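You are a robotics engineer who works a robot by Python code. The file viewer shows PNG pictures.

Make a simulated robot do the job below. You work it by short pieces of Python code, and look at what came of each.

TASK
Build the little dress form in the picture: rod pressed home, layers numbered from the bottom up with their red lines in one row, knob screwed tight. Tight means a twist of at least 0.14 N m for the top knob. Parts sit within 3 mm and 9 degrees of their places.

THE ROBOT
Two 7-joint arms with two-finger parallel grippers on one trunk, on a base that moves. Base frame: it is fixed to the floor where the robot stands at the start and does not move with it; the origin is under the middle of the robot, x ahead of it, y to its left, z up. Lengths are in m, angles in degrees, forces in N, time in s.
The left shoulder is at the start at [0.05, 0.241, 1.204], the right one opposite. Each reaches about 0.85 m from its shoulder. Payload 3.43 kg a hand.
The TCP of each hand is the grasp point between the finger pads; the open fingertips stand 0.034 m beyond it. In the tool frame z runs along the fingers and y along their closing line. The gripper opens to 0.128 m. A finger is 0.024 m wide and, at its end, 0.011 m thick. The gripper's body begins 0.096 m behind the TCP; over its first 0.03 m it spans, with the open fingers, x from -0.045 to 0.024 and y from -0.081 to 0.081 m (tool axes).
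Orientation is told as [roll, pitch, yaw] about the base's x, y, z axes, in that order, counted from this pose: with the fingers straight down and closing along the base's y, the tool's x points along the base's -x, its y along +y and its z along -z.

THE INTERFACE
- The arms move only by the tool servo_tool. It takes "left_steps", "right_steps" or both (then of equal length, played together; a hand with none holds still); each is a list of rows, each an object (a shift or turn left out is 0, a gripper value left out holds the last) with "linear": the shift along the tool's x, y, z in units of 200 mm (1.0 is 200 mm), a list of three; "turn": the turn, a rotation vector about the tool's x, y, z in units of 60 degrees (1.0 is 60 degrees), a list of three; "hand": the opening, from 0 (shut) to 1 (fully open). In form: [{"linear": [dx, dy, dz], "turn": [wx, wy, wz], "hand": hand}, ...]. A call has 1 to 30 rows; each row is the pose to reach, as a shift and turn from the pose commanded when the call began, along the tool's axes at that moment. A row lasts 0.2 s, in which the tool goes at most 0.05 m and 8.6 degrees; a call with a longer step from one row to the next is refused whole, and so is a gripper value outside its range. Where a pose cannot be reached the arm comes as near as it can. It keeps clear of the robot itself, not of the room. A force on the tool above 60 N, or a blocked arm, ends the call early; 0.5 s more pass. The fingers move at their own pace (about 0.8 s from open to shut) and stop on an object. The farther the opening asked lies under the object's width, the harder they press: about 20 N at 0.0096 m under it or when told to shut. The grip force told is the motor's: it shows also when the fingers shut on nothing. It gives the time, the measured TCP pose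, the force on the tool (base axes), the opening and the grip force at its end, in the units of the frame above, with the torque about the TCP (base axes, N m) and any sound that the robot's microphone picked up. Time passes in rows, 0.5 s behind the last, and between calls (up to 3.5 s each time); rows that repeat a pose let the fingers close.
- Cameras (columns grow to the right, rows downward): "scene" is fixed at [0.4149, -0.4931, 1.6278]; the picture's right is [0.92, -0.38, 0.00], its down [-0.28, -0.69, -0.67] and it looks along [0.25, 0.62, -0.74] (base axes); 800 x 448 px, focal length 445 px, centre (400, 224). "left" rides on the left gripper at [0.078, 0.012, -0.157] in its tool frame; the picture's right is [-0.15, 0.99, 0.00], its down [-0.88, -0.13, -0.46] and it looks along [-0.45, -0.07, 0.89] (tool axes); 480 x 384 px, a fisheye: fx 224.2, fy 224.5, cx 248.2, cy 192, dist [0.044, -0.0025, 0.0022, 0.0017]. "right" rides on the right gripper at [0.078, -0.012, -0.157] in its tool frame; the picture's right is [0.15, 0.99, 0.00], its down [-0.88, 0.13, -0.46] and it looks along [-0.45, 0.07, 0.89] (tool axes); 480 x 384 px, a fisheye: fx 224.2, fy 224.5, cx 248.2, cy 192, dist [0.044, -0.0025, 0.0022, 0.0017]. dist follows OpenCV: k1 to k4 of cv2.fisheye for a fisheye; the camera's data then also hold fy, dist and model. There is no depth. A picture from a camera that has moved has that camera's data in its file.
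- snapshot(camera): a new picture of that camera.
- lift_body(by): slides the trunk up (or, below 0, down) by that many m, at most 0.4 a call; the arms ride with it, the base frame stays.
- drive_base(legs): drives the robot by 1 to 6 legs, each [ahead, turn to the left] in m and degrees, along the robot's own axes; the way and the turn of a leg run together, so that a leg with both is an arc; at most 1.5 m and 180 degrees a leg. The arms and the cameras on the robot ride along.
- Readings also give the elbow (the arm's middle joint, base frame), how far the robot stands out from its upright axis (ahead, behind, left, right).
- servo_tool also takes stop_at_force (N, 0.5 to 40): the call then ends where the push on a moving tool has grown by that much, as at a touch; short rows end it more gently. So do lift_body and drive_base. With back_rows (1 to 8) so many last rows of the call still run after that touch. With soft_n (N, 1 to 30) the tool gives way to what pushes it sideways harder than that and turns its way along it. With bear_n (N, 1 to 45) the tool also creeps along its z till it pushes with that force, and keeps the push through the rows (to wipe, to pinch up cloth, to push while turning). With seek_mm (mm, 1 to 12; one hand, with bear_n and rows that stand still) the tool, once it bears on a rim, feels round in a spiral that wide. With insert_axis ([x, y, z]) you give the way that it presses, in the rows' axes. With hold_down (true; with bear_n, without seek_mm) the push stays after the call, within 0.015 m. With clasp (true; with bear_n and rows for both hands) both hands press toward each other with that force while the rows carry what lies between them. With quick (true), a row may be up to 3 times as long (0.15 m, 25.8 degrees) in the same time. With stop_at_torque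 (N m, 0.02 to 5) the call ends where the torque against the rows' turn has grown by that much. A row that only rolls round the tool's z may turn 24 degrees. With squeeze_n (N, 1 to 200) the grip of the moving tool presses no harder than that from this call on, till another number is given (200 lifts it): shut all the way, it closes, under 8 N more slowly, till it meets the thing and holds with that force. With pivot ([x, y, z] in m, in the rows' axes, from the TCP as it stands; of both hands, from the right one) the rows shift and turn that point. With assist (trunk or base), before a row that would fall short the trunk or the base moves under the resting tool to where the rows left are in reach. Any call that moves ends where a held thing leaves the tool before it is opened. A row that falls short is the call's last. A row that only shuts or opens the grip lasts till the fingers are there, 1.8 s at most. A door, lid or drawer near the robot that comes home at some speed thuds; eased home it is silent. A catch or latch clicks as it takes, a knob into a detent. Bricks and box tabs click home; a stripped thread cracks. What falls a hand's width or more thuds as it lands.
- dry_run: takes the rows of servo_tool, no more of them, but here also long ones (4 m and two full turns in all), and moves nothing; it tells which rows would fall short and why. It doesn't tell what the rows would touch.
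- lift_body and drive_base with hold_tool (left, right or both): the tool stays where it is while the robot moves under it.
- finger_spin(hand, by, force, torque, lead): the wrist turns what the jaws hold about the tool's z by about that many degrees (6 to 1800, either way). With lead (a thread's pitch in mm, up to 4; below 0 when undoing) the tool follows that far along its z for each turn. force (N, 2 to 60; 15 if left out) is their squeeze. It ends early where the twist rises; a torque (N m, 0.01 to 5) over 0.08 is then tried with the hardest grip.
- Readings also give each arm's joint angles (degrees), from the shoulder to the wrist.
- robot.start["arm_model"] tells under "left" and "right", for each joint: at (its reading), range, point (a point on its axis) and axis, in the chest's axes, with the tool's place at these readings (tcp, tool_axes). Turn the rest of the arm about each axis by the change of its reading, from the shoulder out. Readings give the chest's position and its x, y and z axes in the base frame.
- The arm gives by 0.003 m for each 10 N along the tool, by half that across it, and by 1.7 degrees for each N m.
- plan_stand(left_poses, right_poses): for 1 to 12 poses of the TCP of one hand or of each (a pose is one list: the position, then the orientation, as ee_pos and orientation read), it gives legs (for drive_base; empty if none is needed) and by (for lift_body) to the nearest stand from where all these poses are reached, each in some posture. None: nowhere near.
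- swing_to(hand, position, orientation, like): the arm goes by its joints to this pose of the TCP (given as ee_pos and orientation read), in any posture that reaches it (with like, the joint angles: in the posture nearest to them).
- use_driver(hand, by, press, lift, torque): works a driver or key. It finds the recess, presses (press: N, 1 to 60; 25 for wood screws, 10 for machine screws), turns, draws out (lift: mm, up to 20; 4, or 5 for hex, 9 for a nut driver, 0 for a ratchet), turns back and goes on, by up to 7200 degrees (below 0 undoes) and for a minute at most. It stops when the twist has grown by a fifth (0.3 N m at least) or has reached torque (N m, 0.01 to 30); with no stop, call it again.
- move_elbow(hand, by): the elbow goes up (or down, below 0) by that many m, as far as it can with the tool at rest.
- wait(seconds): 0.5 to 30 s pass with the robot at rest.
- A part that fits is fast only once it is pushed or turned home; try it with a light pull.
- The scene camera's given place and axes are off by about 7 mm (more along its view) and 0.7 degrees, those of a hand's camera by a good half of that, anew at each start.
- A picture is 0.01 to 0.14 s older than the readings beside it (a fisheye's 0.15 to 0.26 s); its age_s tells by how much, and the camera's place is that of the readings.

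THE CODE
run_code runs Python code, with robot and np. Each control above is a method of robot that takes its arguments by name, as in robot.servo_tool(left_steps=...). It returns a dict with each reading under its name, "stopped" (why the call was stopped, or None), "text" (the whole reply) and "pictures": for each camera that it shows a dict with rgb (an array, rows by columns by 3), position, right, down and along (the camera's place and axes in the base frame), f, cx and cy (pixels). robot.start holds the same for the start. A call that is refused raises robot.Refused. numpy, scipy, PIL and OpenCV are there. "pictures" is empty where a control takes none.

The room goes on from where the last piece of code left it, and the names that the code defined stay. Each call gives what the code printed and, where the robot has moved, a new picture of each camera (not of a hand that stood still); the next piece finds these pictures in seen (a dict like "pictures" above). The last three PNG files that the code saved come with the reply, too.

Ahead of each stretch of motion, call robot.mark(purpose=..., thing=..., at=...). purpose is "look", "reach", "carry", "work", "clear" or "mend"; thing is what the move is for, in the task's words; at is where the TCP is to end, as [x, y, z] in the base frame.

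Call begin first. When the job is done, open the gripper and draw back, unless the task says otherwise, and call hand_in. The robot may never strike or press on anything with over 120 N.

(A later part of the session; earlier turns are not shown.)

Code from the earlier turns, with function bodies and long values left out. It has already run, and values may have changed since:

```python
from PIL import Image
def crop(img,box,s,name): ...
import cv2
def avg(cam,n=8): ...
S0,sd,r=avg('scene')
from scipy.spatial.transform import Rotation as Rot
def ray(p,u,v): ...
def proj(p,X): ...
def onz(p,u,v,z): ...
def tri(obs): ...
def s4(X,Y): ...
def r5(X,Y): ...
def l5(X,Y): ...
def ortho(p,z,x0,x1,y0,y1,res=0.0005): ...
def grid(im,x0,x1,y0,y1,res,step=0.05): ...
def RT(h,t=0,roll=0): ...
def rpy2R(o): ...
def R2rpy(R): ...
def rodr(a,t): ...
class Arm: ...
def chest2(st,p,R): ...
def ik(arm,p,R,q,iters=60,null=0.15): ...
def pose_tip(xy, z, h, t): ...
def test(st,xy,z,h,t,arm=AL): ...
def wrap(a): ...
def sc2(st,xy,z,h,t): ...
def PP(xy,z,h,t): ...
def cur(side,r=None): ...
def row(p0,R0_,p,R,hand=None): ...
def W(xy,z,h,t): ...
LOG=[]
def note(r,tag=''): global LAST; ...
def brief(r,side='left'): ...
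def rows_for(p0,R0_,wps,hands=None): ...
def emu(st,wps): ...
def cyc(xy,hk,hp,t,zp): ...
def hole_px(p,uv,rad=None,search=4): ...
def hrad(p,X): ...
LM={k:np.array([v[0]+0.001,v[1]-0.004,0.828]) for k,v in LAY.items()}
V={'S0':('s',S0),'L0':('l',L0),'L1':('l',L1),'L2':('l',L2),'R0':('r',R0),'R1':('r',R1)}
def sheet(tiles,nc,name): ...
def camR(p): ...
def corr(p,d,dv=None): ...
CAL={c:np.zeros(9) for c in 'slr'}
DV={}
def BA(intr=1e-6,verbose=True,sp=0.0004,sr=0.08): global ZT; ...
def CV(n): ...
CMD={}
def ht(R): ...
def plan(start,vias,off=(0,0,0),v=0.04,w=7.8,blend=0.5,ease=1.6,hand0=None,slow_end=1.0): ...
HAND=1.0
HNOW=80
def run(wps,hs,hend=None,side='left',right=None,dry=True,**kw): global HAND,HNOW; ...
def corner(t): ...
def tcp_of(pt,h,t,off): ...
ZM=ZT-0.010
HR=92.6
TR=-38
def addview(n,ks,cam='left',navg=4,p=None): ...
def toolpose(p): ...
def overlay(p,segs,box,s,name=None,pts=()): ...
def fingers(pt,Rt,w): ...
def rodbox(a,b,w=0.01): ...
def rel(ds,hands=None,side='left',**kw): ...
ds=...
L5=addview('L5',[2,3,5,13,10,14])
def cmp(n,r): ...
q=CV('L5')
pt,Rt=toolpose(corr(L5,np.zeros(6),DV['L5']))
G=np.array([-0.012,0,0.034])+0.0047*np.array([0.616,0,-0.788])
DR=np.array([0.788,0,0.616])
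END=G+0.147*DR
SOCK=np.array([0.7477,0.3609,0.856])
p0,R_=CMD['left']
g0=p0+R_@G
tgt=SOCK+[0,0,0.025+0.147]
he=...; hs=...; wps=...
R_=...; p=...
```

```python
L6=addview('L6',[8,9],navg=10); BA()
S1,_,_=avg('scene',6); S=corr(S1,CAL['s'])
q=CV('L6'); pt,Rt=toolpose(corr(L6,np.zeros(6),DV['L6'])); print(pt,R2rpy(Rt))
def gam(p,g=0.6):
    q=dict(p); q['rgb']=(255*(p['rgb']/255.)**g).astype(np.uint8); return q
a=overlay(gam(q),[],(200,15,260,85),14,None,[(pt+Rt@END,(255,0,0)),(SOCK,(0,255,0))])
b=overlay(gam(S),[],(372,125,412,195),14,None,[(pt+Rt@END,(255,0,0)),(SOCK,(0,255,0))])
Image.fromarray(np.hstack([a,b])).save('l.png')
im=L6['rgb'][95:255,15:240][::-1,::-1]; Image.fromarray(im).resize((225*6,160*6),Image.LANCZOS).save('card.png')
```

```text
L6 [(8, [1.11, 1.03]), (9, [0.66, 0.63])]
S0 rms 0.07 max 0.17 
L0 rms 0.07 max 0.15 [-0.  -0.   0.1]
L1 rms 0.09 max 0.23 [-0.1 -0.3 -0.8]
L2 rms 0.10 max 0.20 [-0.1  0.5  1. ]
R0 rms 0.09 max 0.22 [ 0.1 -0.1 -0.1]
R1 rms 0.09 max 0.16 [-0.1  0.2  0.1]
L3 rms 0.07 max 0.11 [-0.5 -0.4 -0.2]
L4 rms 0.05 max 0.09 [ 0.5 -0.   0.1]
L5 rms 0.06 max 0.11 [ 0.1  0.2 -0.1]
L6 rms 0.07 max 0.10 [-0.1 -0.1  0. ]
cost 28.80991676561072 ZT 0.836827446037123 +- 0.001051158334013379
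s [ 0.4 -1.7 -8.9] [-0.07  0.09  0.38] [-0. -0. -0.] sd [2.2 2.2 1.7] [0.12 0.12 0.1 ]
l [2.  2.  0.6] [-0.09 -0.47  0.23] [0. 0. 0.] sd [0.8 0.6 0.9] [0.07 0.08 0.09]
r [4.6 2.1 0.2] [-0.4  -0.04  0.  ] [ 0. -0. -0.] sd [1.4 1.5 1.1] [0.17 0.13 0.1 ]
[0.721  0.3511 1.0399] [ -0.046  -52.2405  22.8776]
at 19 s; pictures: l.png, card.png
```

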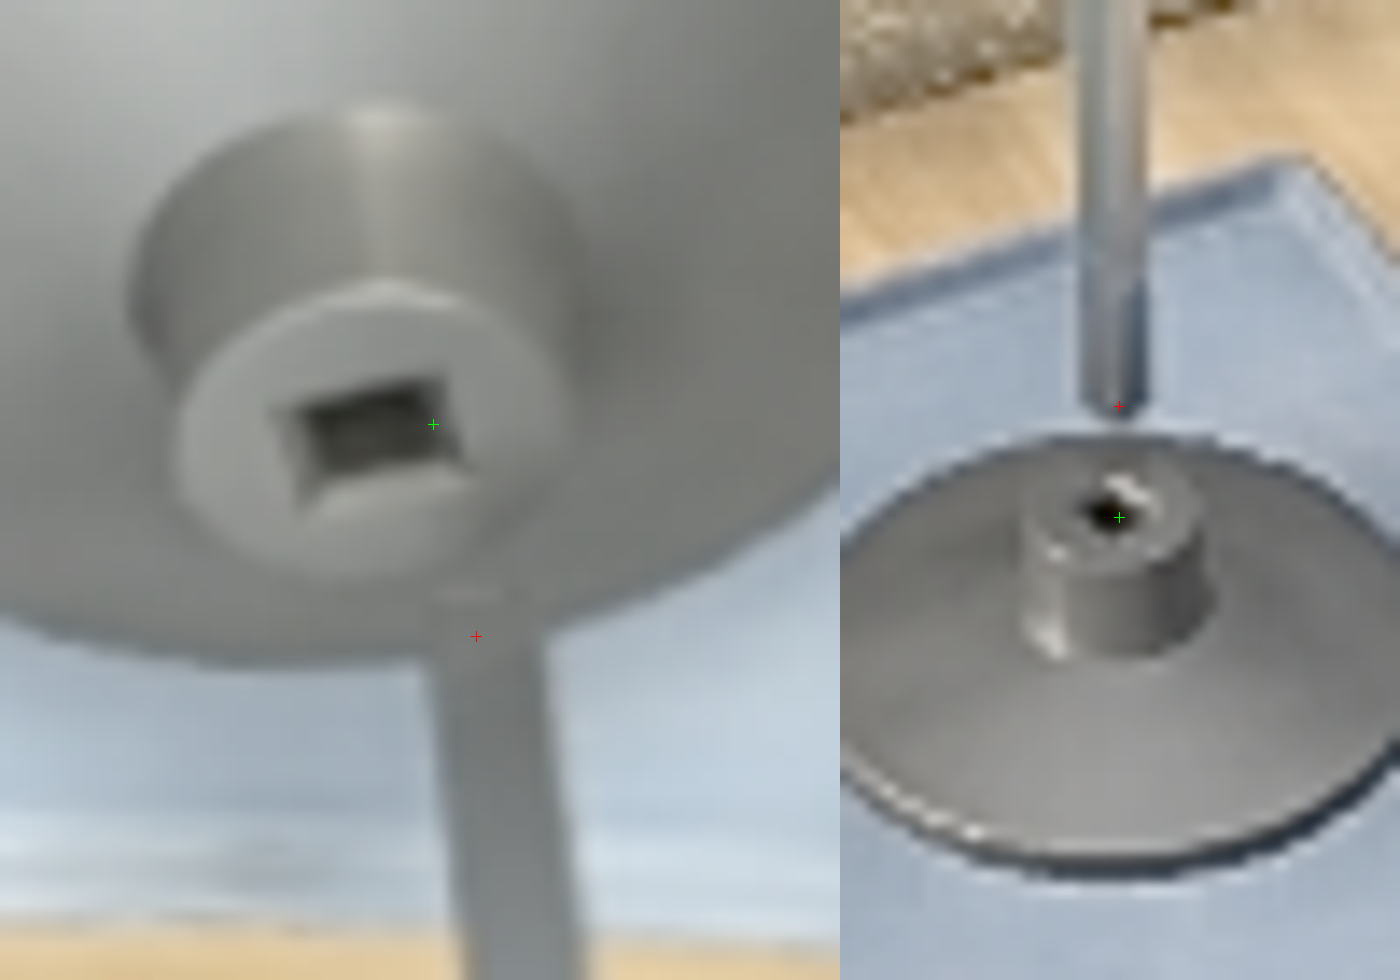

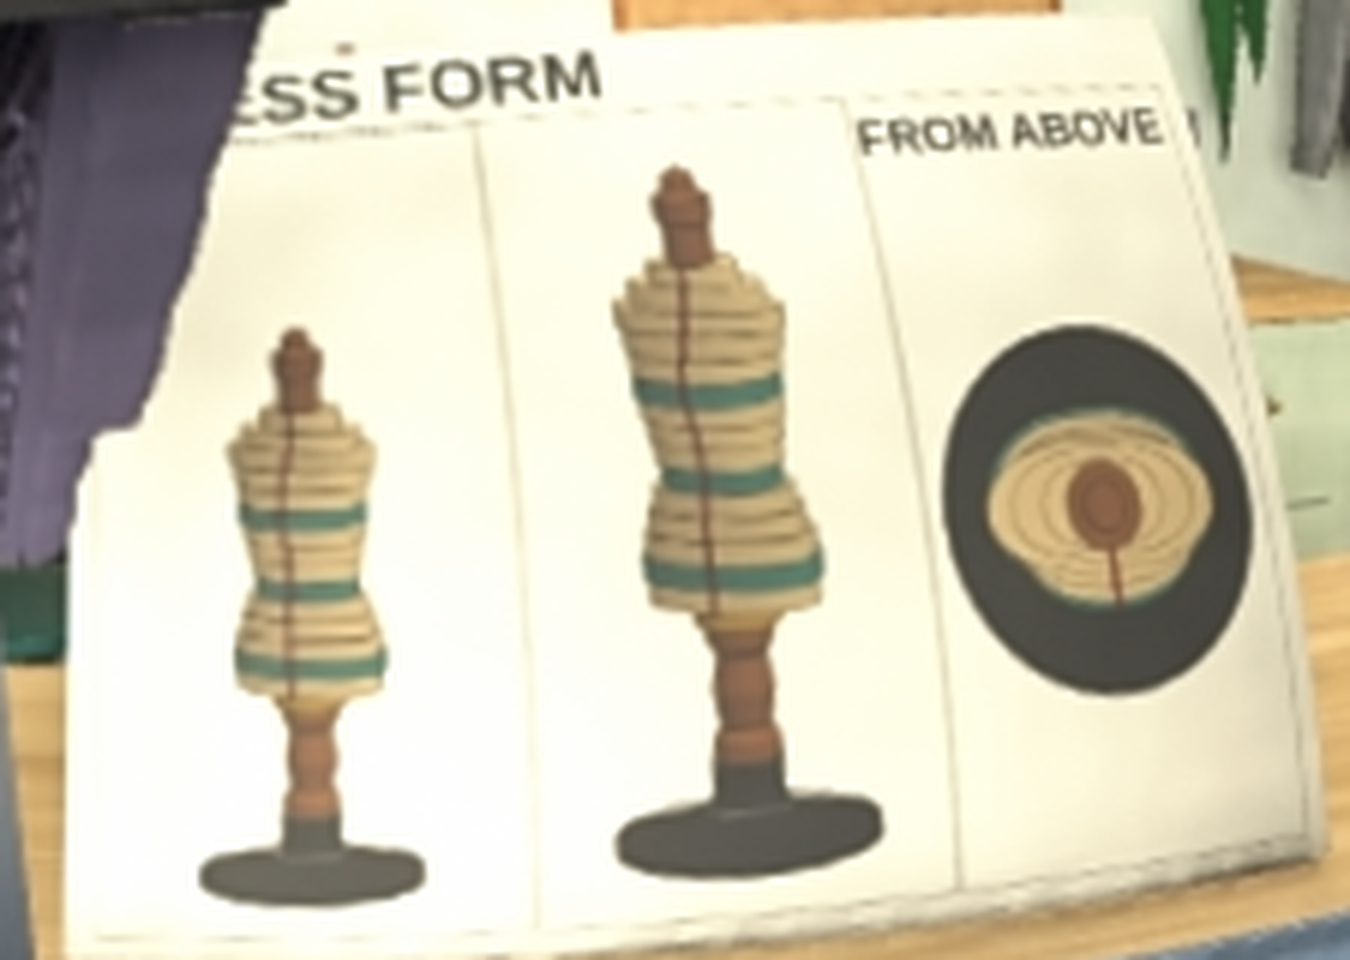

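```python
def hl(X,Y): return (200+X/14,15+Y/14)
def sc_(X,Y): return (372+(X-840)/14,125+Y/14)
X,e=tri([(q,*hl(372,441)),(S,*sc_(1111,509)),(CV('R1'),380+392/9,130+790/9)]); print(X,e)
X,e=tri([(q,*hl(372,441)),(S,*sc_(1111,509))]); print(X,e)
SOCK=X
cs=np.array([onz(q,*hl(*c),X[2]) for c in [(268,410),(445,375),(478,470),(298,517)]]); print(cs,cs.mean(0))
for i in range(4):
    d=cs[(i+1)%4]-cs[i]; print(np.linalg.norm(d),np.degrees(np.arctan2(d[1],d[0])))
B=(X[0]-0.025,X[0]+0.025,X[1]-0.025,X[1]+0.025)
o1=ortho(gam(q),X[2],*B,0.00008); o2=ortho(gam(S),X[2],*B,0.00008)
for o in (o1,o2):
    for w_ in (0.0053,0.007,0.0152):
        if w_>0.01: cv2.circle(o,(312,312),int(w_/0.00008),(0,255,0),1); continue
        cc=[(312-w_*1.414*np.sin(np.radians(21+45+90*i))/0.00008,312-w_*1.414*np.cos(np.radians(21+45+90*i))/0.00008) for i in range(5)]
        cv2.polylines(o,[np.int32(cc)],False,(255,0,0),1)
Image.fromarray(np.hstack([o1,o2])).save('map.png')
def rodmodel(c,d,h,L0_,L1_,w=0.0098):
    d=np.array(d)/np.linalg.norm(d); y=np.array([-np.sin(np.radians(h)),np.cos(np.radians(h)),0]); y-=d*(y@d); y/=np.linalg.norm(y); x=np.cross(y,d)
    cs=[c+w/2*(a*x+b*y) for a,b in [(1,1),(1,-1),(-1,-1),(-1,1),(1,1)]]
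    return [([k+d*L0_,k+d*L1_],(255,0,0)) for k in cs[:4]]+[([k+d*L0_ for k in cs],(255,0,0)),([k+d*L1_ for k in cs],(255,0,0))]
m=rodmodel(pt+Rt@END,-Rt@DR,23,0,0.28)
a=overlay(q,m,(215,45,275,165),8); b=overlay(S,m,(372,42,412,162),8)
Image.fromarray(np.hstack([a,b])).save('l.png'); print(pt+Rt@END,-Rt@DR)
```

```text
[0.7425 0.354  0.8642] [array([ 0.3, -0.5]), array([-0.2,  0.3]), array([0.1, 0.6])]
[0.743  0.3538 0.8649] [array([0.1, 0.2]), array([-0. ,  0.1])]
[[0.7404 0.3443 0.8649]
 [0.7344 0.3579 0.8649]
 [0.7446 0.3633 0.8649]
 [0.7524 0.3493 0.8649]] [0.743  0.3537 0.8649]
0.014866290430340436 113.81298026645744
0.011570614037695133 27.84444838123857
0.016016381732774414 -61.037875328226015
0.012982280975974626 -157.38751223652108
[0.7488 0.3628 0.8815] [-0.0043 -0.0013  1.0002]
at 19 s; pictures: map.png, l.png
```

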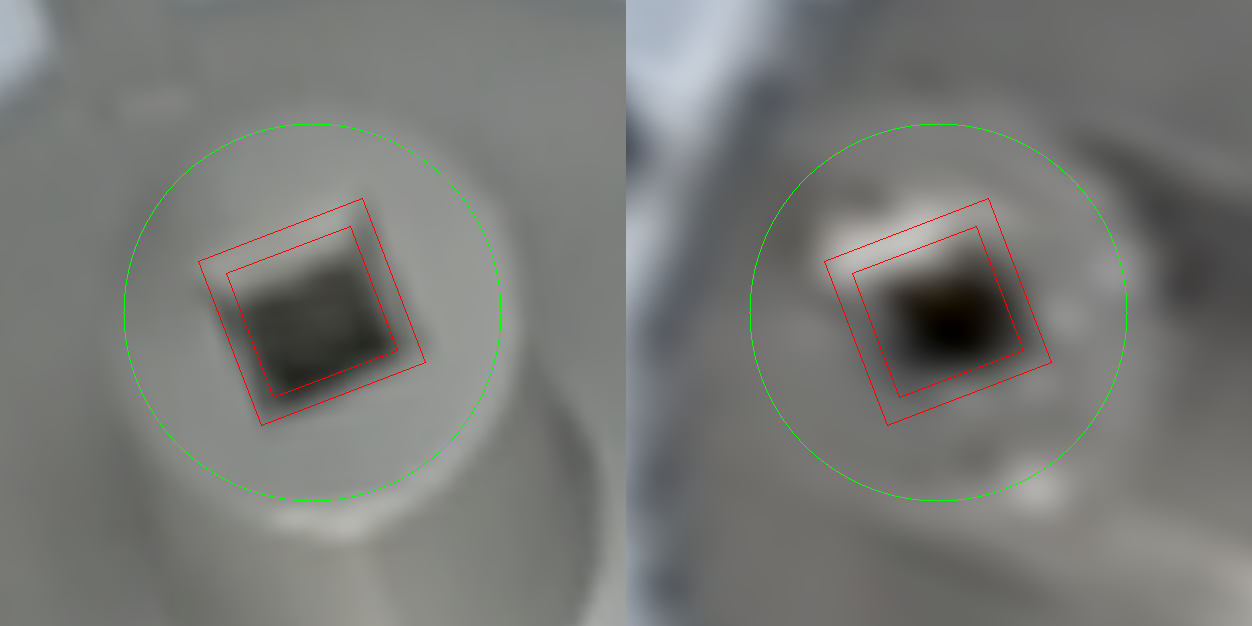

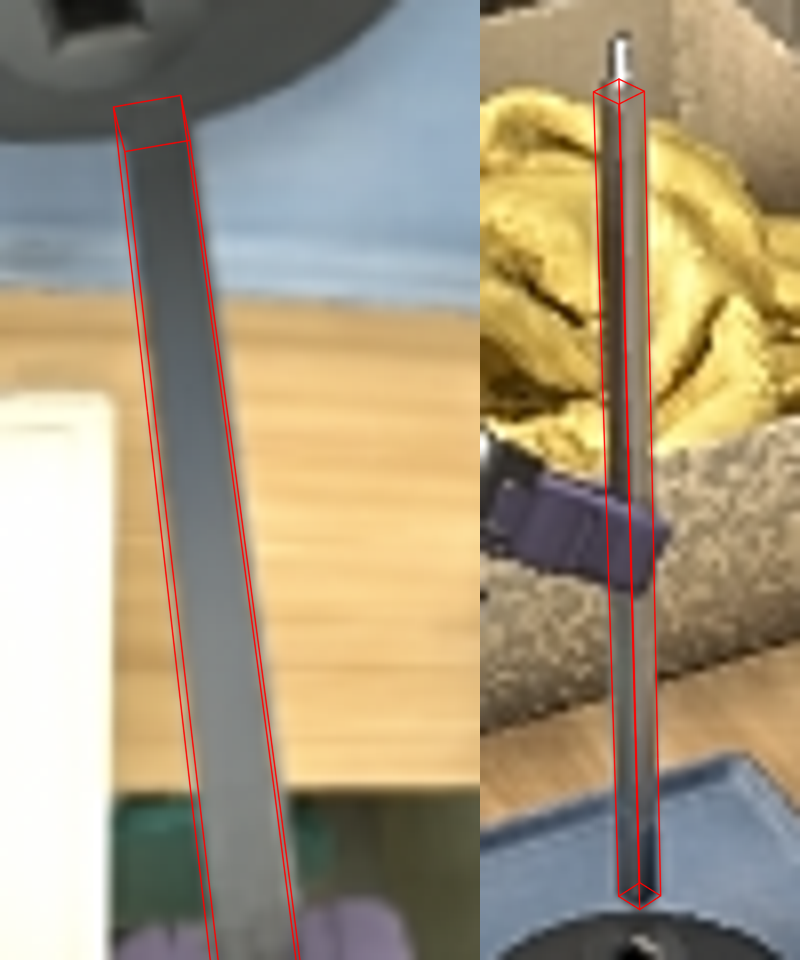

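```python
sx,sy=-0.0056,-0.0095
ds=[[sx*0.3,sy*0.3,-0.001],[sx*0.75,sy*0.75,-0.003],[sx,sy,-0.006],[sx,sy,-0.009]]+[[sx,sy,-0.0115-0.0025*i] for i in range(20)]
robot.mark(purpose='carry',thing='rod',at=[0.7155,0.3408,0.988])
r=rel(ds,stop_at_force=5)
p,R_=cur('left'); print('end',p+R_@END)
```

```text
t 23.6 stop stopped in row 21 (left hand): the force on the tool changed by as much as was asked; the commanded pose now lies on the row's line, as far along as the tool got pos [0.7163, 0.3403, 0.9935] ori [0.0, -52.1, 22.9] F [-0.4, 1.9, -0.2] M [0.09, -0.11, 0.0] w 0.0092 gf 20.3 q [101.9, 80.7, -117.0, 126.7, 28.5, -73.9, 94.4]
    ["left joints allow a turn about the tool's z of: [270.0, -80.0]", 'heard: snap', "stopped in row 21 (left hand): the force on the tool changed by as much as was asked; the commanded pose now lies on the row's line, as far along as the tool got"]
end [0.7437 0.3519 0.835 ]
at 24 s; pictures: scene, left
```

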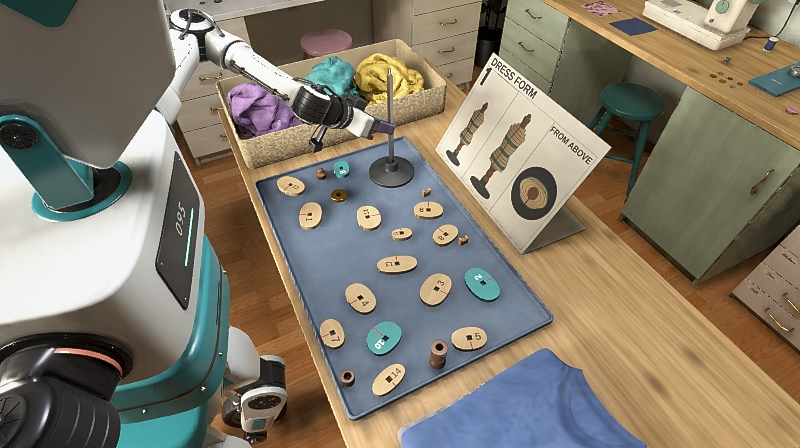

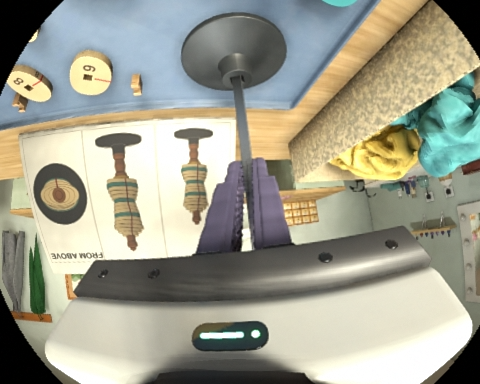

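```python
L7,_,_=avg('left',4); S2,_,_=avg('scene',4)
robot.mark(purpose='work',thing='rod',at=[0.7163,0.3403,0.992])
r=rel([[0,0,-0.0015*(i+1)] for i in range(9)],stop_at_force=16)
p,R_=cur('left'); print('end',p+R_@END)
L8,_,_=avg('left',4); S3,_,_=avg('scene',4)
def cropa(p,box,s): return np.array(Image.fromarray(p['rgb']).crop(box).resize(((box[2]-box[0])*s,(box[3]-box[1])*s),Image.BICUBIC))
Image.fromarray(np.hstack([cropa(x,(365,60,420,190),7) for x in (S2,S3)]+[cropa(x,(205,50,270,180),7) for x in (L7,L8)])).save('l.png')
```

```text
t 25.8 stop stopped in row 8 (left hand): the force on the tool changed by as much as was asked; the commanded pose now lies on the row's line, as far along as the tool got pos [0.7145, 0.3407, 0.9924] ori [-0.1, -53.1, 23.3] F [-0.9, 1.0, 1.9] M [0.12, -0.18, 0.03] w 0.0092 gf 19.8 q [100.7, 80.6, -116.8, 127.1, 26.5, -74.1, 95.8]
    ["left joints allow a turn about the tool's z of: [270.0, -80.0]", "stopped in row 8 (left hand): the force on the tool changed by as much as was asked; the commanded pose now lies on the row's line, as far along as the tool got"]
end [0.7445 0.3534 0.8345]
at 26 s; pictures: scene, l.png
```

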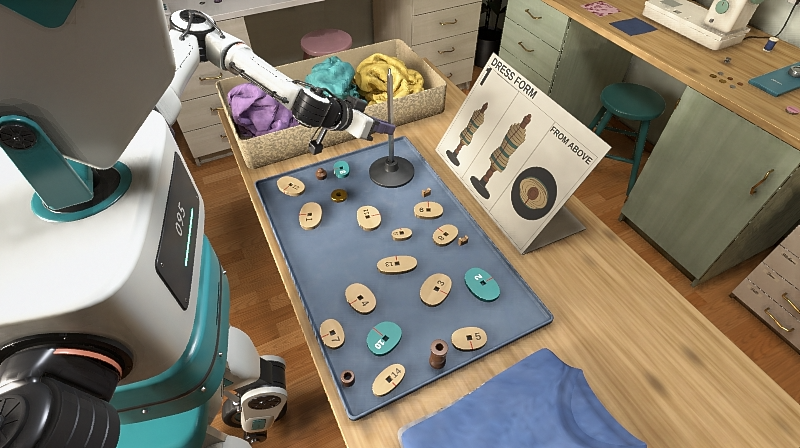

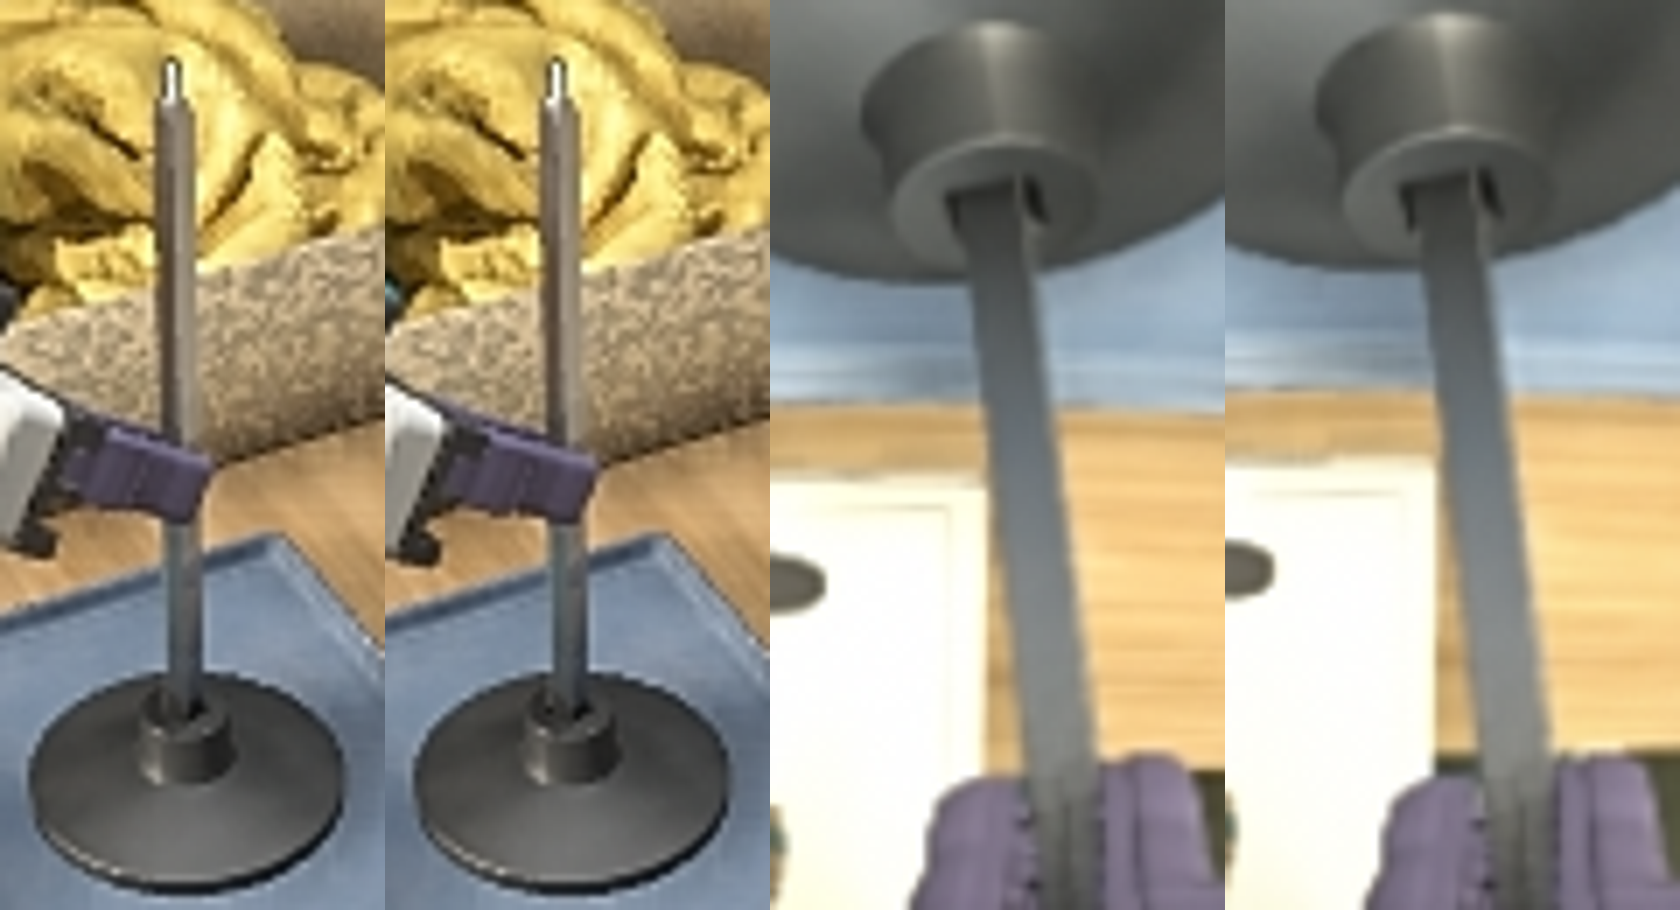

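```python
robot.mark(purpose='work',thing='rod',at=[0.7145,0.3407,0.996])
r=rel([[0,0,0.002],[0,0,0.004],[0,0,0.0048],[0,0,0.0048],[0,0,0.0048]])
print(r['text'])
S4,_,_=avg('scene',4)
Image.fromarray(np.hstack([cropa(x,(365,60,420,190),7) for x in (S3,S4)])).save('l.png')
```

```text
t 26.8 stop None pos [0.7164, 0.3401, 0.9937] ori [0.1, -51.6, 22.9] F [0.6, 1.3, -4.4] M [-0.01, 0.01, 0.03] w 0.0092 gf 19.8 q [101.4, 80.8, -116.0, 126.7, 29.1, -73.9, 93.8]
    ["left joints allow a turn about the tool's z of: [270.0, -80.0]"]
time: 26.8
left_ee_pos: [0.7164, 0.3401, 0.9937]
left_orientation: [0.1, -51.6, 22.9]
left_ft_force: [0.6, 1.3, -4.4]
left_mean force: [1.86, 1.2, -4.62]
left_moment: [-0.01, 0.01, 0.03]
left_width: 0.0092
left_gripper_force: 19.8
left_joint angles: [101.4, 80.8, -116.0, 126.7, 29.1, -73.9, 93.8]
left_elbow: [0.3678, 0.5004, 1.2101]
right_ee_pos: [0.319, -0.5213, 1.0774]
right_orientation: [-0.1, -0.1, -55.0]
right_ft_force: [1.0, 0.0, 0.4]
right_mean force: [0.01, -0.05, 0.04]
right_moment: [-0.01, 0.01, 0.01]
right_width: 0.128
right_gripper_force: 0.1
right_joint angles: [102.9, 105.9, -77.4, 123.8, -78.6, 112.6, -115.5]
right_elbow: [0.0429, -0.547, 1.1966]
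left joints allow a turn about the tool's z of: [270.0, -80.0]
trunk travel left (down, up): [-0.377, 0.024]
robot x, y, heading: [0.1572, -0.0138, -10.5]
stands out: [0.525, 0.28, 0.61, 0.602]
chest position: [0.1562, -0.0144, 1.2054]
chest axes: [[0.9841, -0.1774, -0.0006], [0.1774, 0.9841, -0.0006], [0.0007, 0.0004, 1.0]]
at 27 s; pictures: scene, l.png
```

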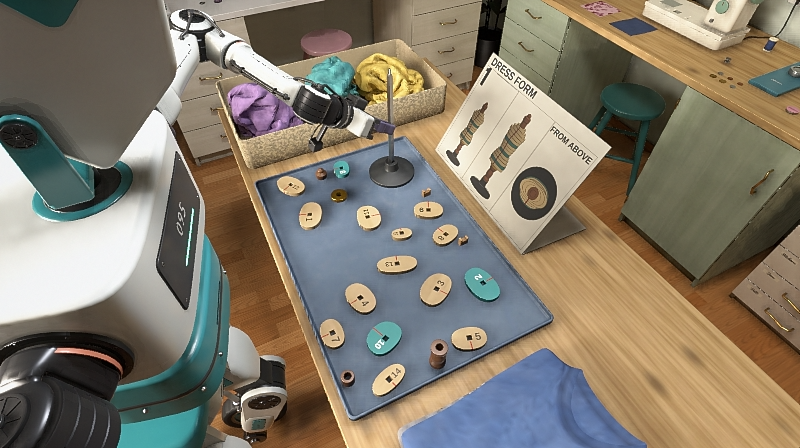

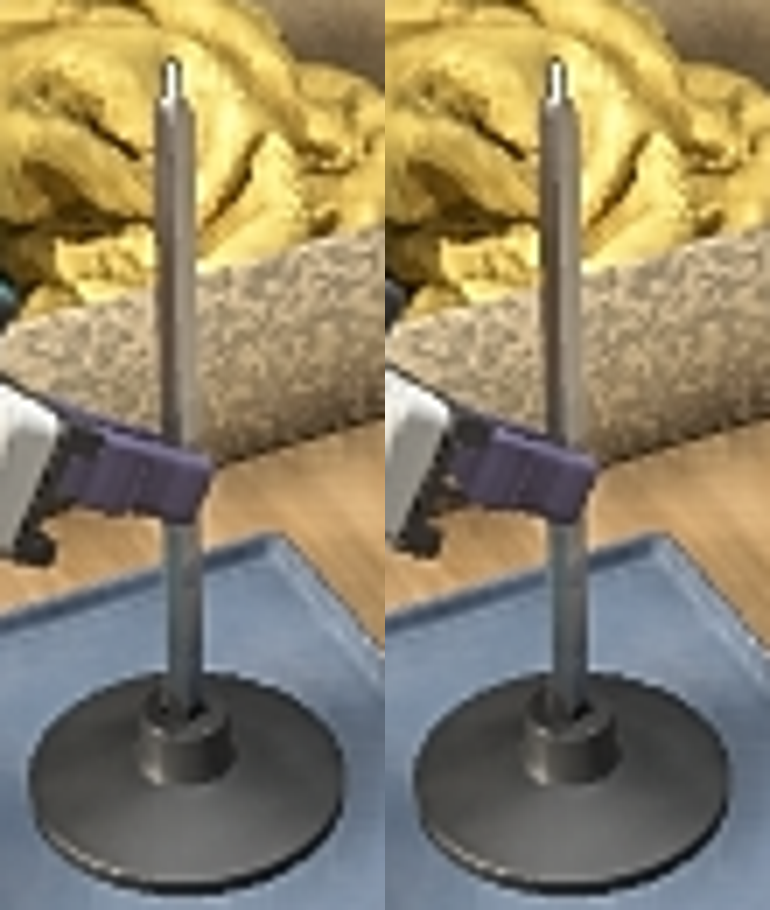

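```python
S=corr(S0,CAL['s'])
X,e=tri([(S,*s4(737,886)),(CV('L2'),258,31.5),(CV('L1'),720/4,22/4),(CV('R0'),*r5(144,510)),(CV('L3'),401.5,26)]); print(X,e)
def circ(c,r_,n=24): return [np.array(c)+r_*np.array([np.cos(a),np.sin(a),0]) for a in np.linspace(0,2*np.pi,n+1)]
m=[(circ(X,0.015),(255,0,0)),(circ(X,0.0075),(255,0,0)),(circ(X-[0,0,0.06],0.015),(0,255,0)),(circ(X-[0,0,0.03],0.013),(0,255,255))]
ims=[overlay(CV('L3'),m,(370,14,420,70),10),overlay(CV('L2'),m,(234,12,284,68),10),overlay(S,m,(413,325,463,381),10)]
ims2=[overlay(CV('L3'),[],(370,14,420,70),10),overlay(CV('L2'),[],(234,12,284,68),10),overlay(S,[],(413,325,463,381),10)]
Image.fromarray(np.vstack([np.hstack(ims),np.hstack(ims2)])).save('l.png')
STEM=X
for k in LM: print(k,LM[k])
```

```text
[ 0.6211 -0.1827  0.8862] [array([0.5, 0.7]), array([ 0.3, -0. ]), array([-0.2,  0.3]), array([-0.2,  0.4]), array([1.1, 0.7])]
1 [0.4951 0.2776 0.8368]
2 [ 0.7867 -0.0645  0.8368]
3 [ 0.688  -0.0393  0.8368]
4 [0.5305 0.0032 0.8368]
5 [ 0.6972 -0.1665  0.8368]
6 [0.6204 0.4129 0.8368]
7 [ 0.4527 -0.0521  0.8368]
8 [0.7748 0.0901 0.8368]
9 [0.7704 0.1778 0.8368]
10 [ 0.5452 -0.1039  0.8368]
11 [0.6235 0.2145 0.8368]
12 [0.4772 0.4012 0.8368]
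13 [0.6358 0.0556 0.8368]
14 [ 0.5211 -0.1828  0.8368]
15 [0.6803 0.1343 0.8368]
at 27 s; pictures: l.png
```

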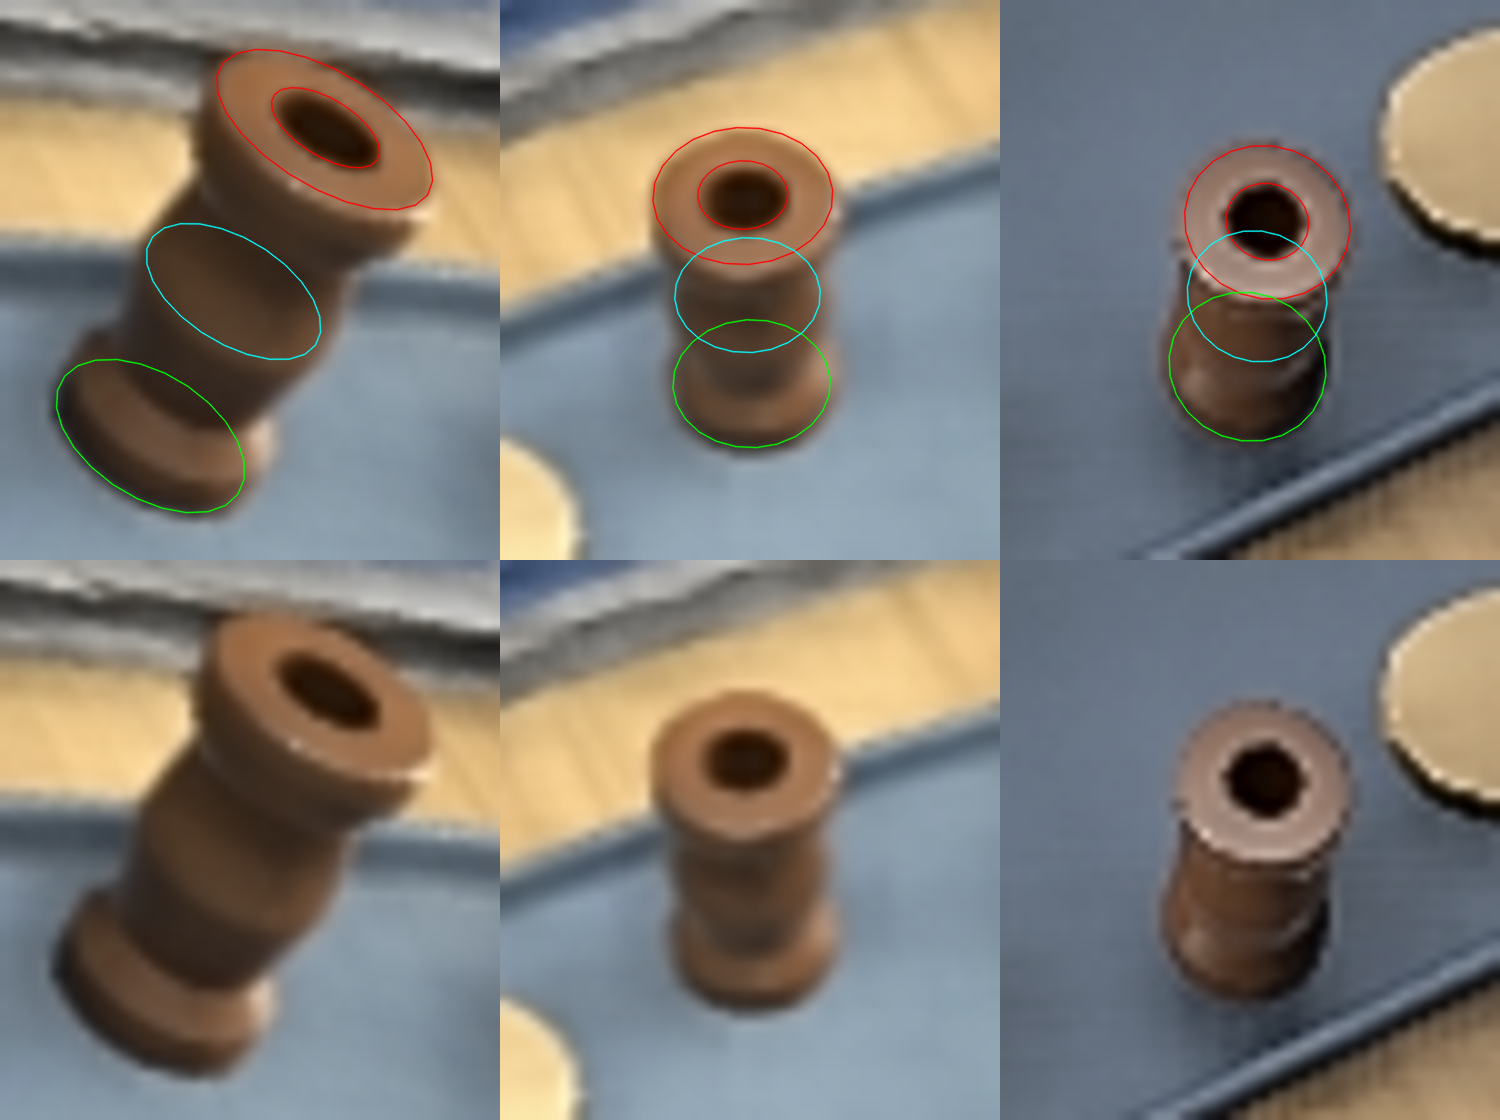

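```python
def hv(h): return np.array([np.cos(np.radians(h)),np.sin(np.radians(h)),0])
def go(vias,off,pre=0,post=0,hand_first=None,hand_last=None,run_kw={},**kw):
    global HAND
    h0=HAND if hand_first is None else hand_first
    wps,hs,he=plan(CMD['left'],vias,off,hand0=h0,**kw)
    wps=[CMD['left']]*pre+wps+[wps[-1]]*post; hs=[h0]*pre+hs+[hs[-1] if hand_last is None else hand_last]*post
    if len(wps)>30: print('too long',len(wps)); return None
    return run(wps,hs,he,**run_kw)
p0,R_=CMD['left']; g0=p0+R_@G
robot.mark(purpose='clear',thing='rod',at=tcp_of(g0-0.04*hv(23)+[0,0,0.01],23,50,G))
r=go([(g0-0.04*hv(23)+[0,0,0.01],23,50,0.47)],G,pre=1,hand_first=0.3,v=0.025)
L9,_,_=avg('left',4); S5,_,_=avg('scene',6)
OS=np.array([0,0,0.008]); HS,TS=-40,35
gs=np.array([STEM[0]-0.0005,STEM[1],ZM+0.045]); zt=RT(HS,TS)[:,2]
robot.mark(purpose='reach',thing='stem',at=tcp_of(gs,HS,TS,OS))
r=go([([0.68,0.16,1.0],-5,40),(gs-0.09*zt,HS,TS),(gs,HS,TS)],OS,slow_end=1.6)
```

```text
t 30.2 stop None pos [0.6783, 0.3241, 1.009] ori [0.0, -49.0, 22.7] F [0.3, -0.2, 0.7] M [-0.01, 0.01, 0.03] w 0.0601 gf 0.0 q [103.0, 83.5, -113.1, 134.5, 34.2, -80.1, 92.4]
    ["left joints allow a turn about the tool's z of: [270.0, -80.0]"]
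t 34.2 stop None pos [0.6146, -0.1813, 0.8817] ori [-1.1, -34.5, -39.5] F [0.8, -0.6, 0.1] M [-0.01, 0.0, -0.02] w 0.0601 gf 0.0 q [86.4, 8.7, -109.9, 99.4, 46.7, -57.8, 79.2]
    ["left joints allow a turn about the tool's z of: [140.0, -160.0]"]
at 34 s; pictures: scene, left
```

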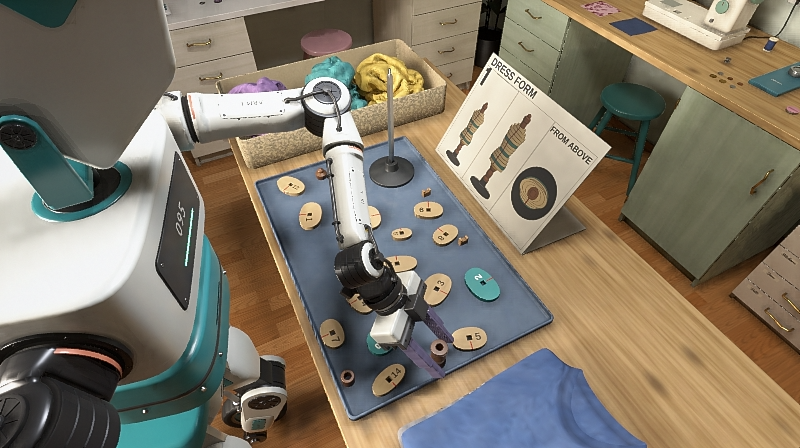

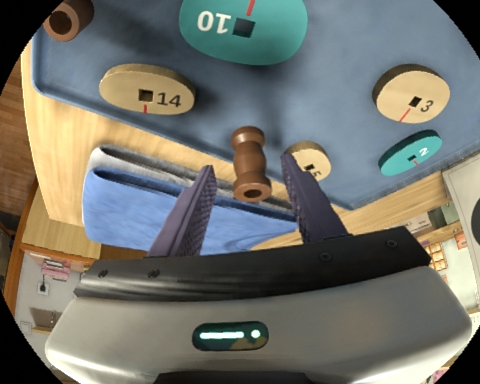

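```python
L10=addview('L10',[10,14,3,2]); BA()
def meas(n=None,r=None):
    """best estimate of the tool pose: reading, and the picture's refined pose"""
    p1,R1_=cur('left',r)
    if n is None: return p1,R1_
    p2,R2_=toolpose(corr(V[n][1],np.zeros(6),DV.get(n)))
    return (p1+p2)/2,Rot.from_matrix([R1_,R2_]).mean().as_matrix()
def sync(n=None,gain=1.0):
    p,R_=meas(n); p0,R0_=CMD['left']; dv=Rot.from_matrix(R_@R0_.T).as_rotvec()
    print('sync',np.round((p-p0)*1000,1),np.degrees(dv).round(2))
    CMD['left']=(p0+gain*(p-p0),Rot.from_rotvec(gain*dv).as_matrix()@R0_)
def run(wps,hs,hend=None,side='left',right=None,dry=True,**kw):
    global HAND,HNOW
    rows=rows_for(*CMD[side],wps,hs); args={side+'_steps':rows}
    if right is not None: args['right_steps']=rows_for(*CMD['right'],right)
    if dry:
        t=robot.dry_run(**args)['text']
        if 'every row' not in t: print('DRY:',t); return None
    r=note(robot.servo_tool(**args,**kw))
    if kw.get('bear_n') or kw.get('soft_n'): CMD[side]=cur(side)
    elif r['stopped']:
        pm=cur(side)[0]; W_=[CMD[side]]+list(wps); best=None
        for (a,Ra),(b,Rb) in zip(W_[:-1],W_[1:]):
            d=b-a; s=np.clip((pm-a)@d/max(d@d,1e-12),0,1); c=a+s*d; e=np.linalg.norm(pm-c)
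            if best is None or e<best[0]: best=(e,c,Rot.from_rotvec(s*Rot.from_matrix(Rb@Ra.T).as_rotvec()).as_matrix()@Ra)
        CMD[side]=best[1:]
    else: CMD[side]=wps[-1]
    if right is not None: CMD['right']=right[-1]
    if hs is not None and hs[-1] is not None: HAND=hs[-1]
    if hend is not None: HNOW=hend
    LOG[-1][1]['cmd']=CMD[side]
    brief(r,side); return r
def brief(r,side='left'):
    print('t',r['time'],'STOP' if r['stopped'] else '','pos',r[side+'_ee_pos'],'ori',r[side+'_orientation'],'F',r.get(side+'_mean force',r[side+'_ft_force']),'M',r[side+'_moment'],'w',r[side+'_width'],'gf',r[side+'_gripper_force'],'q',[int(a) for a in r[side+'_joint angles']])
    known=('time','left_','right_','trunk','robot x','stands','chest','left joints','right joints')
    ex=[l[:110] for l in r['text'].split('\n') if not l.startswith(known)]
    if ex: print('   ',ex)
sync('L10')
q=CV('L10'); print('stem top from here',onz(q,253,191,STEM[2]),STEM)
pt,Rt=toolpose(corr(L10,np.zeros(6),DV['L10']))
overlay(q,fingers(pt,Rt,0.06)+[(circ(STEM,0.016),(255,0,0)),(circ([*STEM[:2],ZM],0.016),(255,0,0))],(180,110,330,230),6,'l.png');
```

```text
L10 [(10, [-0.91, -0.2]), (14, [0.77, -1.41]), (2, [-1.13, -1.8])]
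S0 rms 0.07 max 0.16 
L0 rms 0.07 max 0.16 [-0.   0.1 -0. ]
L1 rms 0.10 max 0.23 [-0.1 -0.3 -1. ]
L2 rms 0.10 max 0.20 [-0.1  0.4  0.9]
R0 rms 0.10 max 0.21 [ 0.1 -0.1 -0.1]
R1 rms 0.09 max 0.17 [-0.   0.2  0.1]
L3 rms 0.08 max 0.13 [-0.4 -0.5 -0.3]
L4 rms 0.06 max 0.12 [ 0.6 -0.1 -0.1]
L5 rms 0.06 max 0.11 [ 0.3  0.1 -0.2]
L6 rms 0.07 max 0.11 [-0.1 -0.  -0.1]
L10 rms 0.14 max 0.21 [-0.2  0.3  1.5]
cost 38.2490585426315 ZT 0.8356779743925933 +- 0.001037512438895677
s [ 0.8 -0.9 -9.5] [-0.07  0.1   0.4 ] [-0.  0. -0.] sd [2.  2.2 1.4] [0.11 0.11 0.09]
l [1.8 1.9 1. ] [-0.1  -0.52  0.26] [0. 0. 0.] sd [0.5 0.5 0.8] [0.07 0.06 0.07]
r [4.  2.  0.7] [-0.38 -0.04  0.02] [ 0. -0. -0.] sd [1.2 1.4 1. ] [0.16 0.13 0.09]
sync [-3.2 -1.2  5.3] [-0.42  0.87 -0.14]
stem top from here [ 0.6155 -0.1774  0.8862] [ 0.6211 -0.1827  0.8862]
at 34 s; pictures: l.png
```

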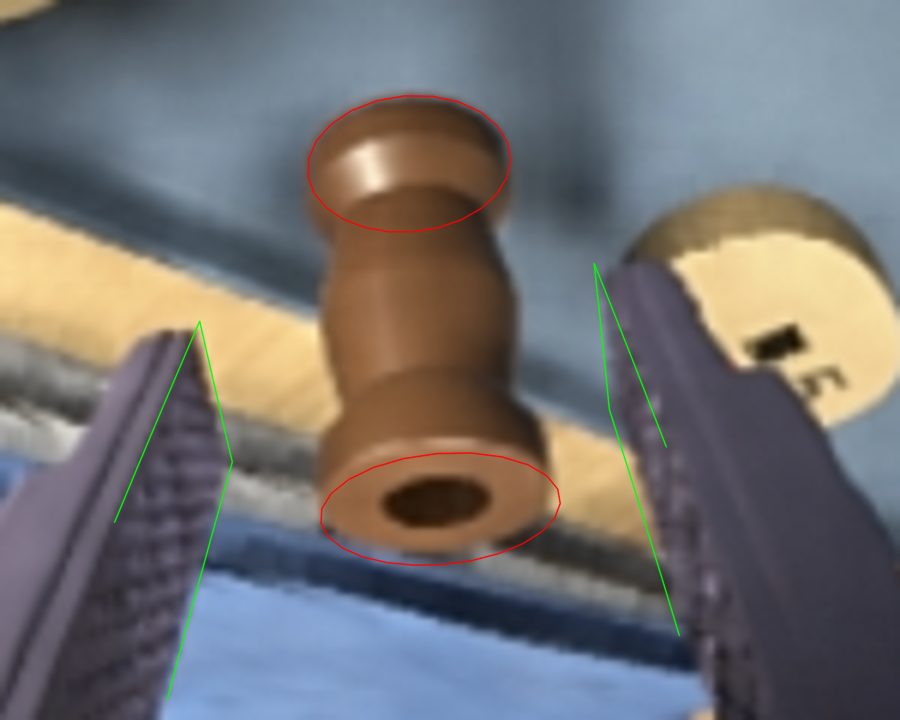

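```python
STEM=np.array([0.6208,-0.1828,0.885])
gs=np.array([STEM[0],STEM[1],ZM+0.044])
robot.mark(purpose='reach',thing='stem',at=tcp_of(gs,HS,TS,OS))
r=go([(gs,HS,TS,0.42)],OS,post=2,hand_last=0)
L11=addview('L11',[10,14,3,2]); BA(verbose=False); sync('L11',0.5)
q=CV('L11'); pt,Rt=toolpose(corr(L11,np.zeros(6),DV['L11']))
a=overlay(q,[(circ(STEM,0.015),(255,0,0)),(circ(STEM,0.007),(255,0,0)),(circ([*STEM[:2],ZM],0.015),(255,0,0))],(200,110,310,230),7)
# rod seen after release
S=corr(S5,CAL['s']); ROD=np.array([0.743,0.3537,0.835])
m=rodmodel(ROD,[0,0,1],23,0.03,0.28)+[(circ(ROD+[0,0,0.295],0.0025),(0,255,0))]
b=overlay(S,m,(375,60,410,180),7); c=overlay(corr(L9,CAL['l']),m,(215,60,285,180),7)
Image.fromarray(np.hstack([a,b,c])).save('l.png')
```

```text
t 35.2  pos [0.6165, -0.1789, 0.8751] ori [-0.2, -34.8, -40.0] F [-0.21, 0.35, -0.36] M [-0.02, -0.01, -0.02] w 0.0292 gf 20.0 q [85, 8, -110, 98, 45, -57, 79]
L11 [(10, [-0.72, 1.96]), (14, [-0.07, 1.51]), (3, [-0.67, 0.55]), (2, [-0.3, 0.21])]
sync [-0.2  0.2 -1.1] [-0.05  0.19 -0.19]
at 35 s; pictures: scene, left, l.png
```

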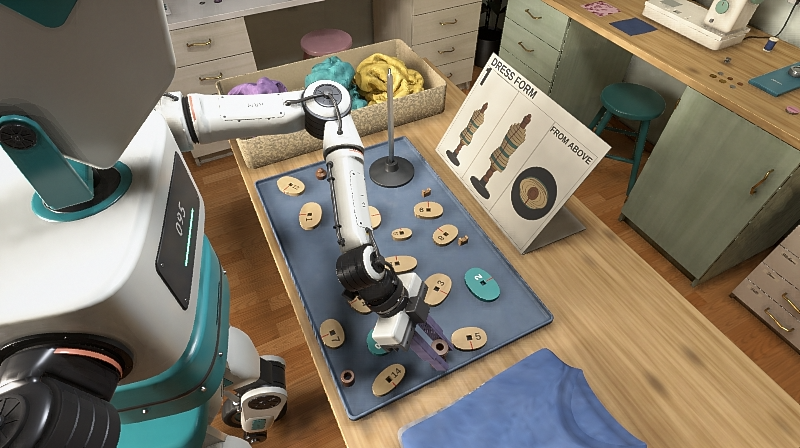

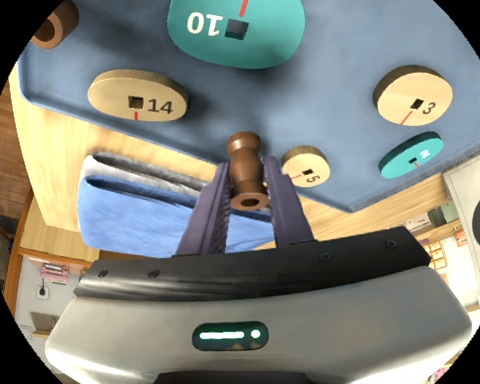

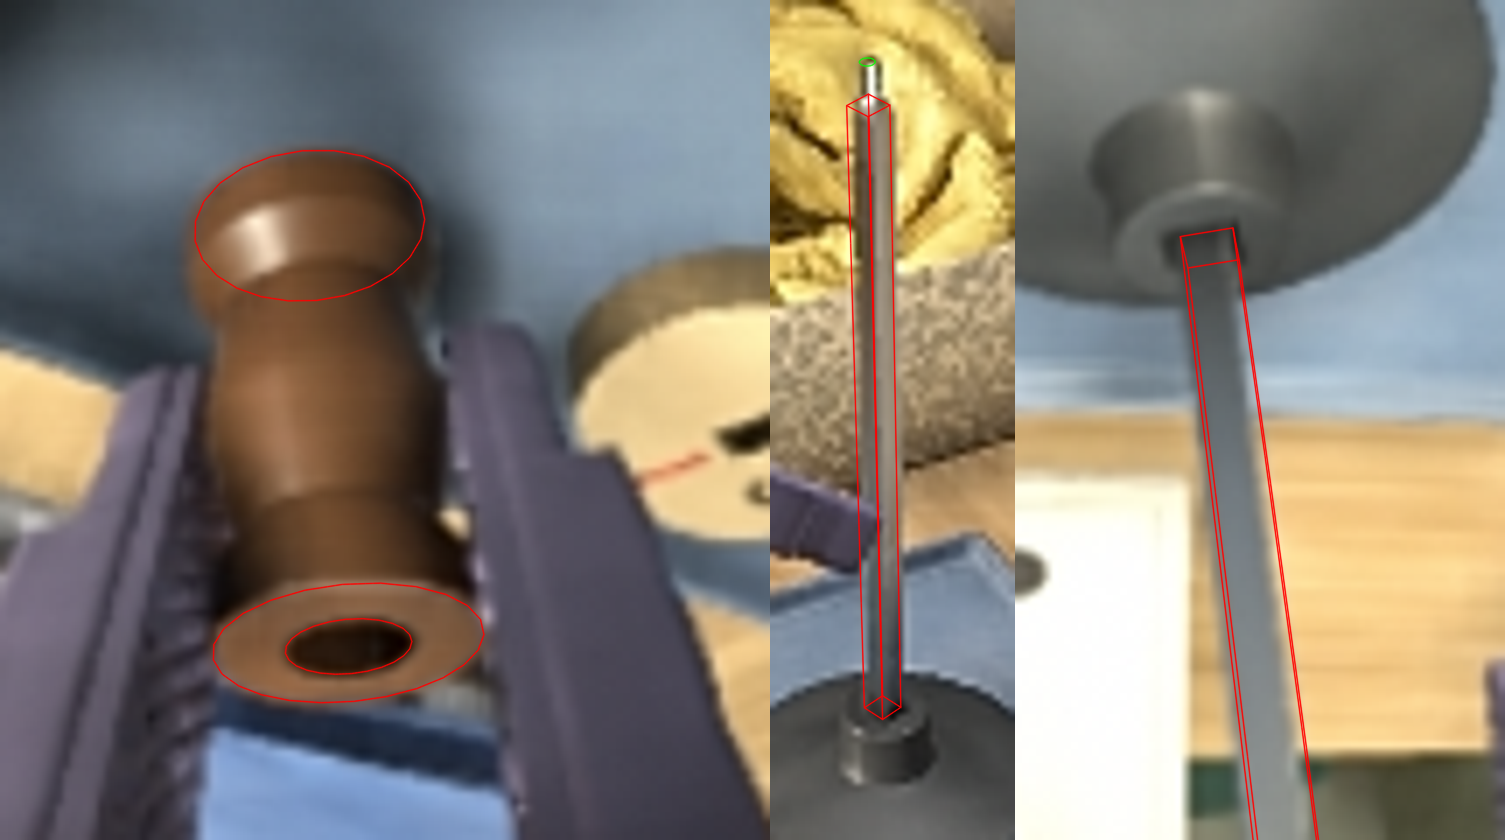

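```python
OB=Rt.T@(np.array([*STEM[:2],ZM])-pt); UP=Rt.T@np.array([0,0,1.]); print(OB,UP)
TIP=np.array([0.744,0.353,1.130])
p0,R_=CMD['left']; b0=p0+R_@OB
tgt=TIP+[0,0,0.015]
robot.mark(purpose='carry',thing='stem',at=tcp_of(tgt,15,35,OB))
r=go([(b0+[0,0,0.09],HS,TS),([0.72,0.2,1.165],0,35),(tgt+[0,0,0.015],15,35),(tgt,15,35)],OB,slow_end=1.3)
L12,_,_=avg('left',8); S6,_,_=avg('scene',6)
q=corr(L12,CAL['l']); S=corr(S6,CAL['s']); pt,Rt=toolpose(L12); print(pt,R2rpy(Rt),CMD['left'][0])
m=rodmodel(TIP,[0,0,1],23,-0.26,-0.015)+[(circ(TIP,0.0025),(0,255,0)),(circ(pt+Rt@OB,0.015),(255,255,0)),(circ(pt+Rt@(OB+0.06*UP),0.015),(255,255,0))]
a=overlay(q,m,(200,70,290,215),7); b=overlay(S,m,(365,25,420,170),7)
a2=overlay(q,[],(200,70,290,215),7)
Image.fromarray(np.hstack([a,a2,b])).save('l.png')
```

```text
[0.0247 0.0004 0.0422] [-0.5731 -0.0028 -0.8194]
t 39.8  pos [0.738, 0.352, 1.1934] ori [0.0, -34.9, 15.0] F [0.0, -0.4, -0.7] M [-0.02, 0.0, -0.02] w 0.0292 gf 19.7 q [121, 73, -94, 101, 76, -92, 49]
[0.7395 0.3539 1.1921] [  0.0698 -35.0214  14.889 ] [0.7402 0.3516 1.1938]
at 40 s; pictures: scene, left, l.png
```

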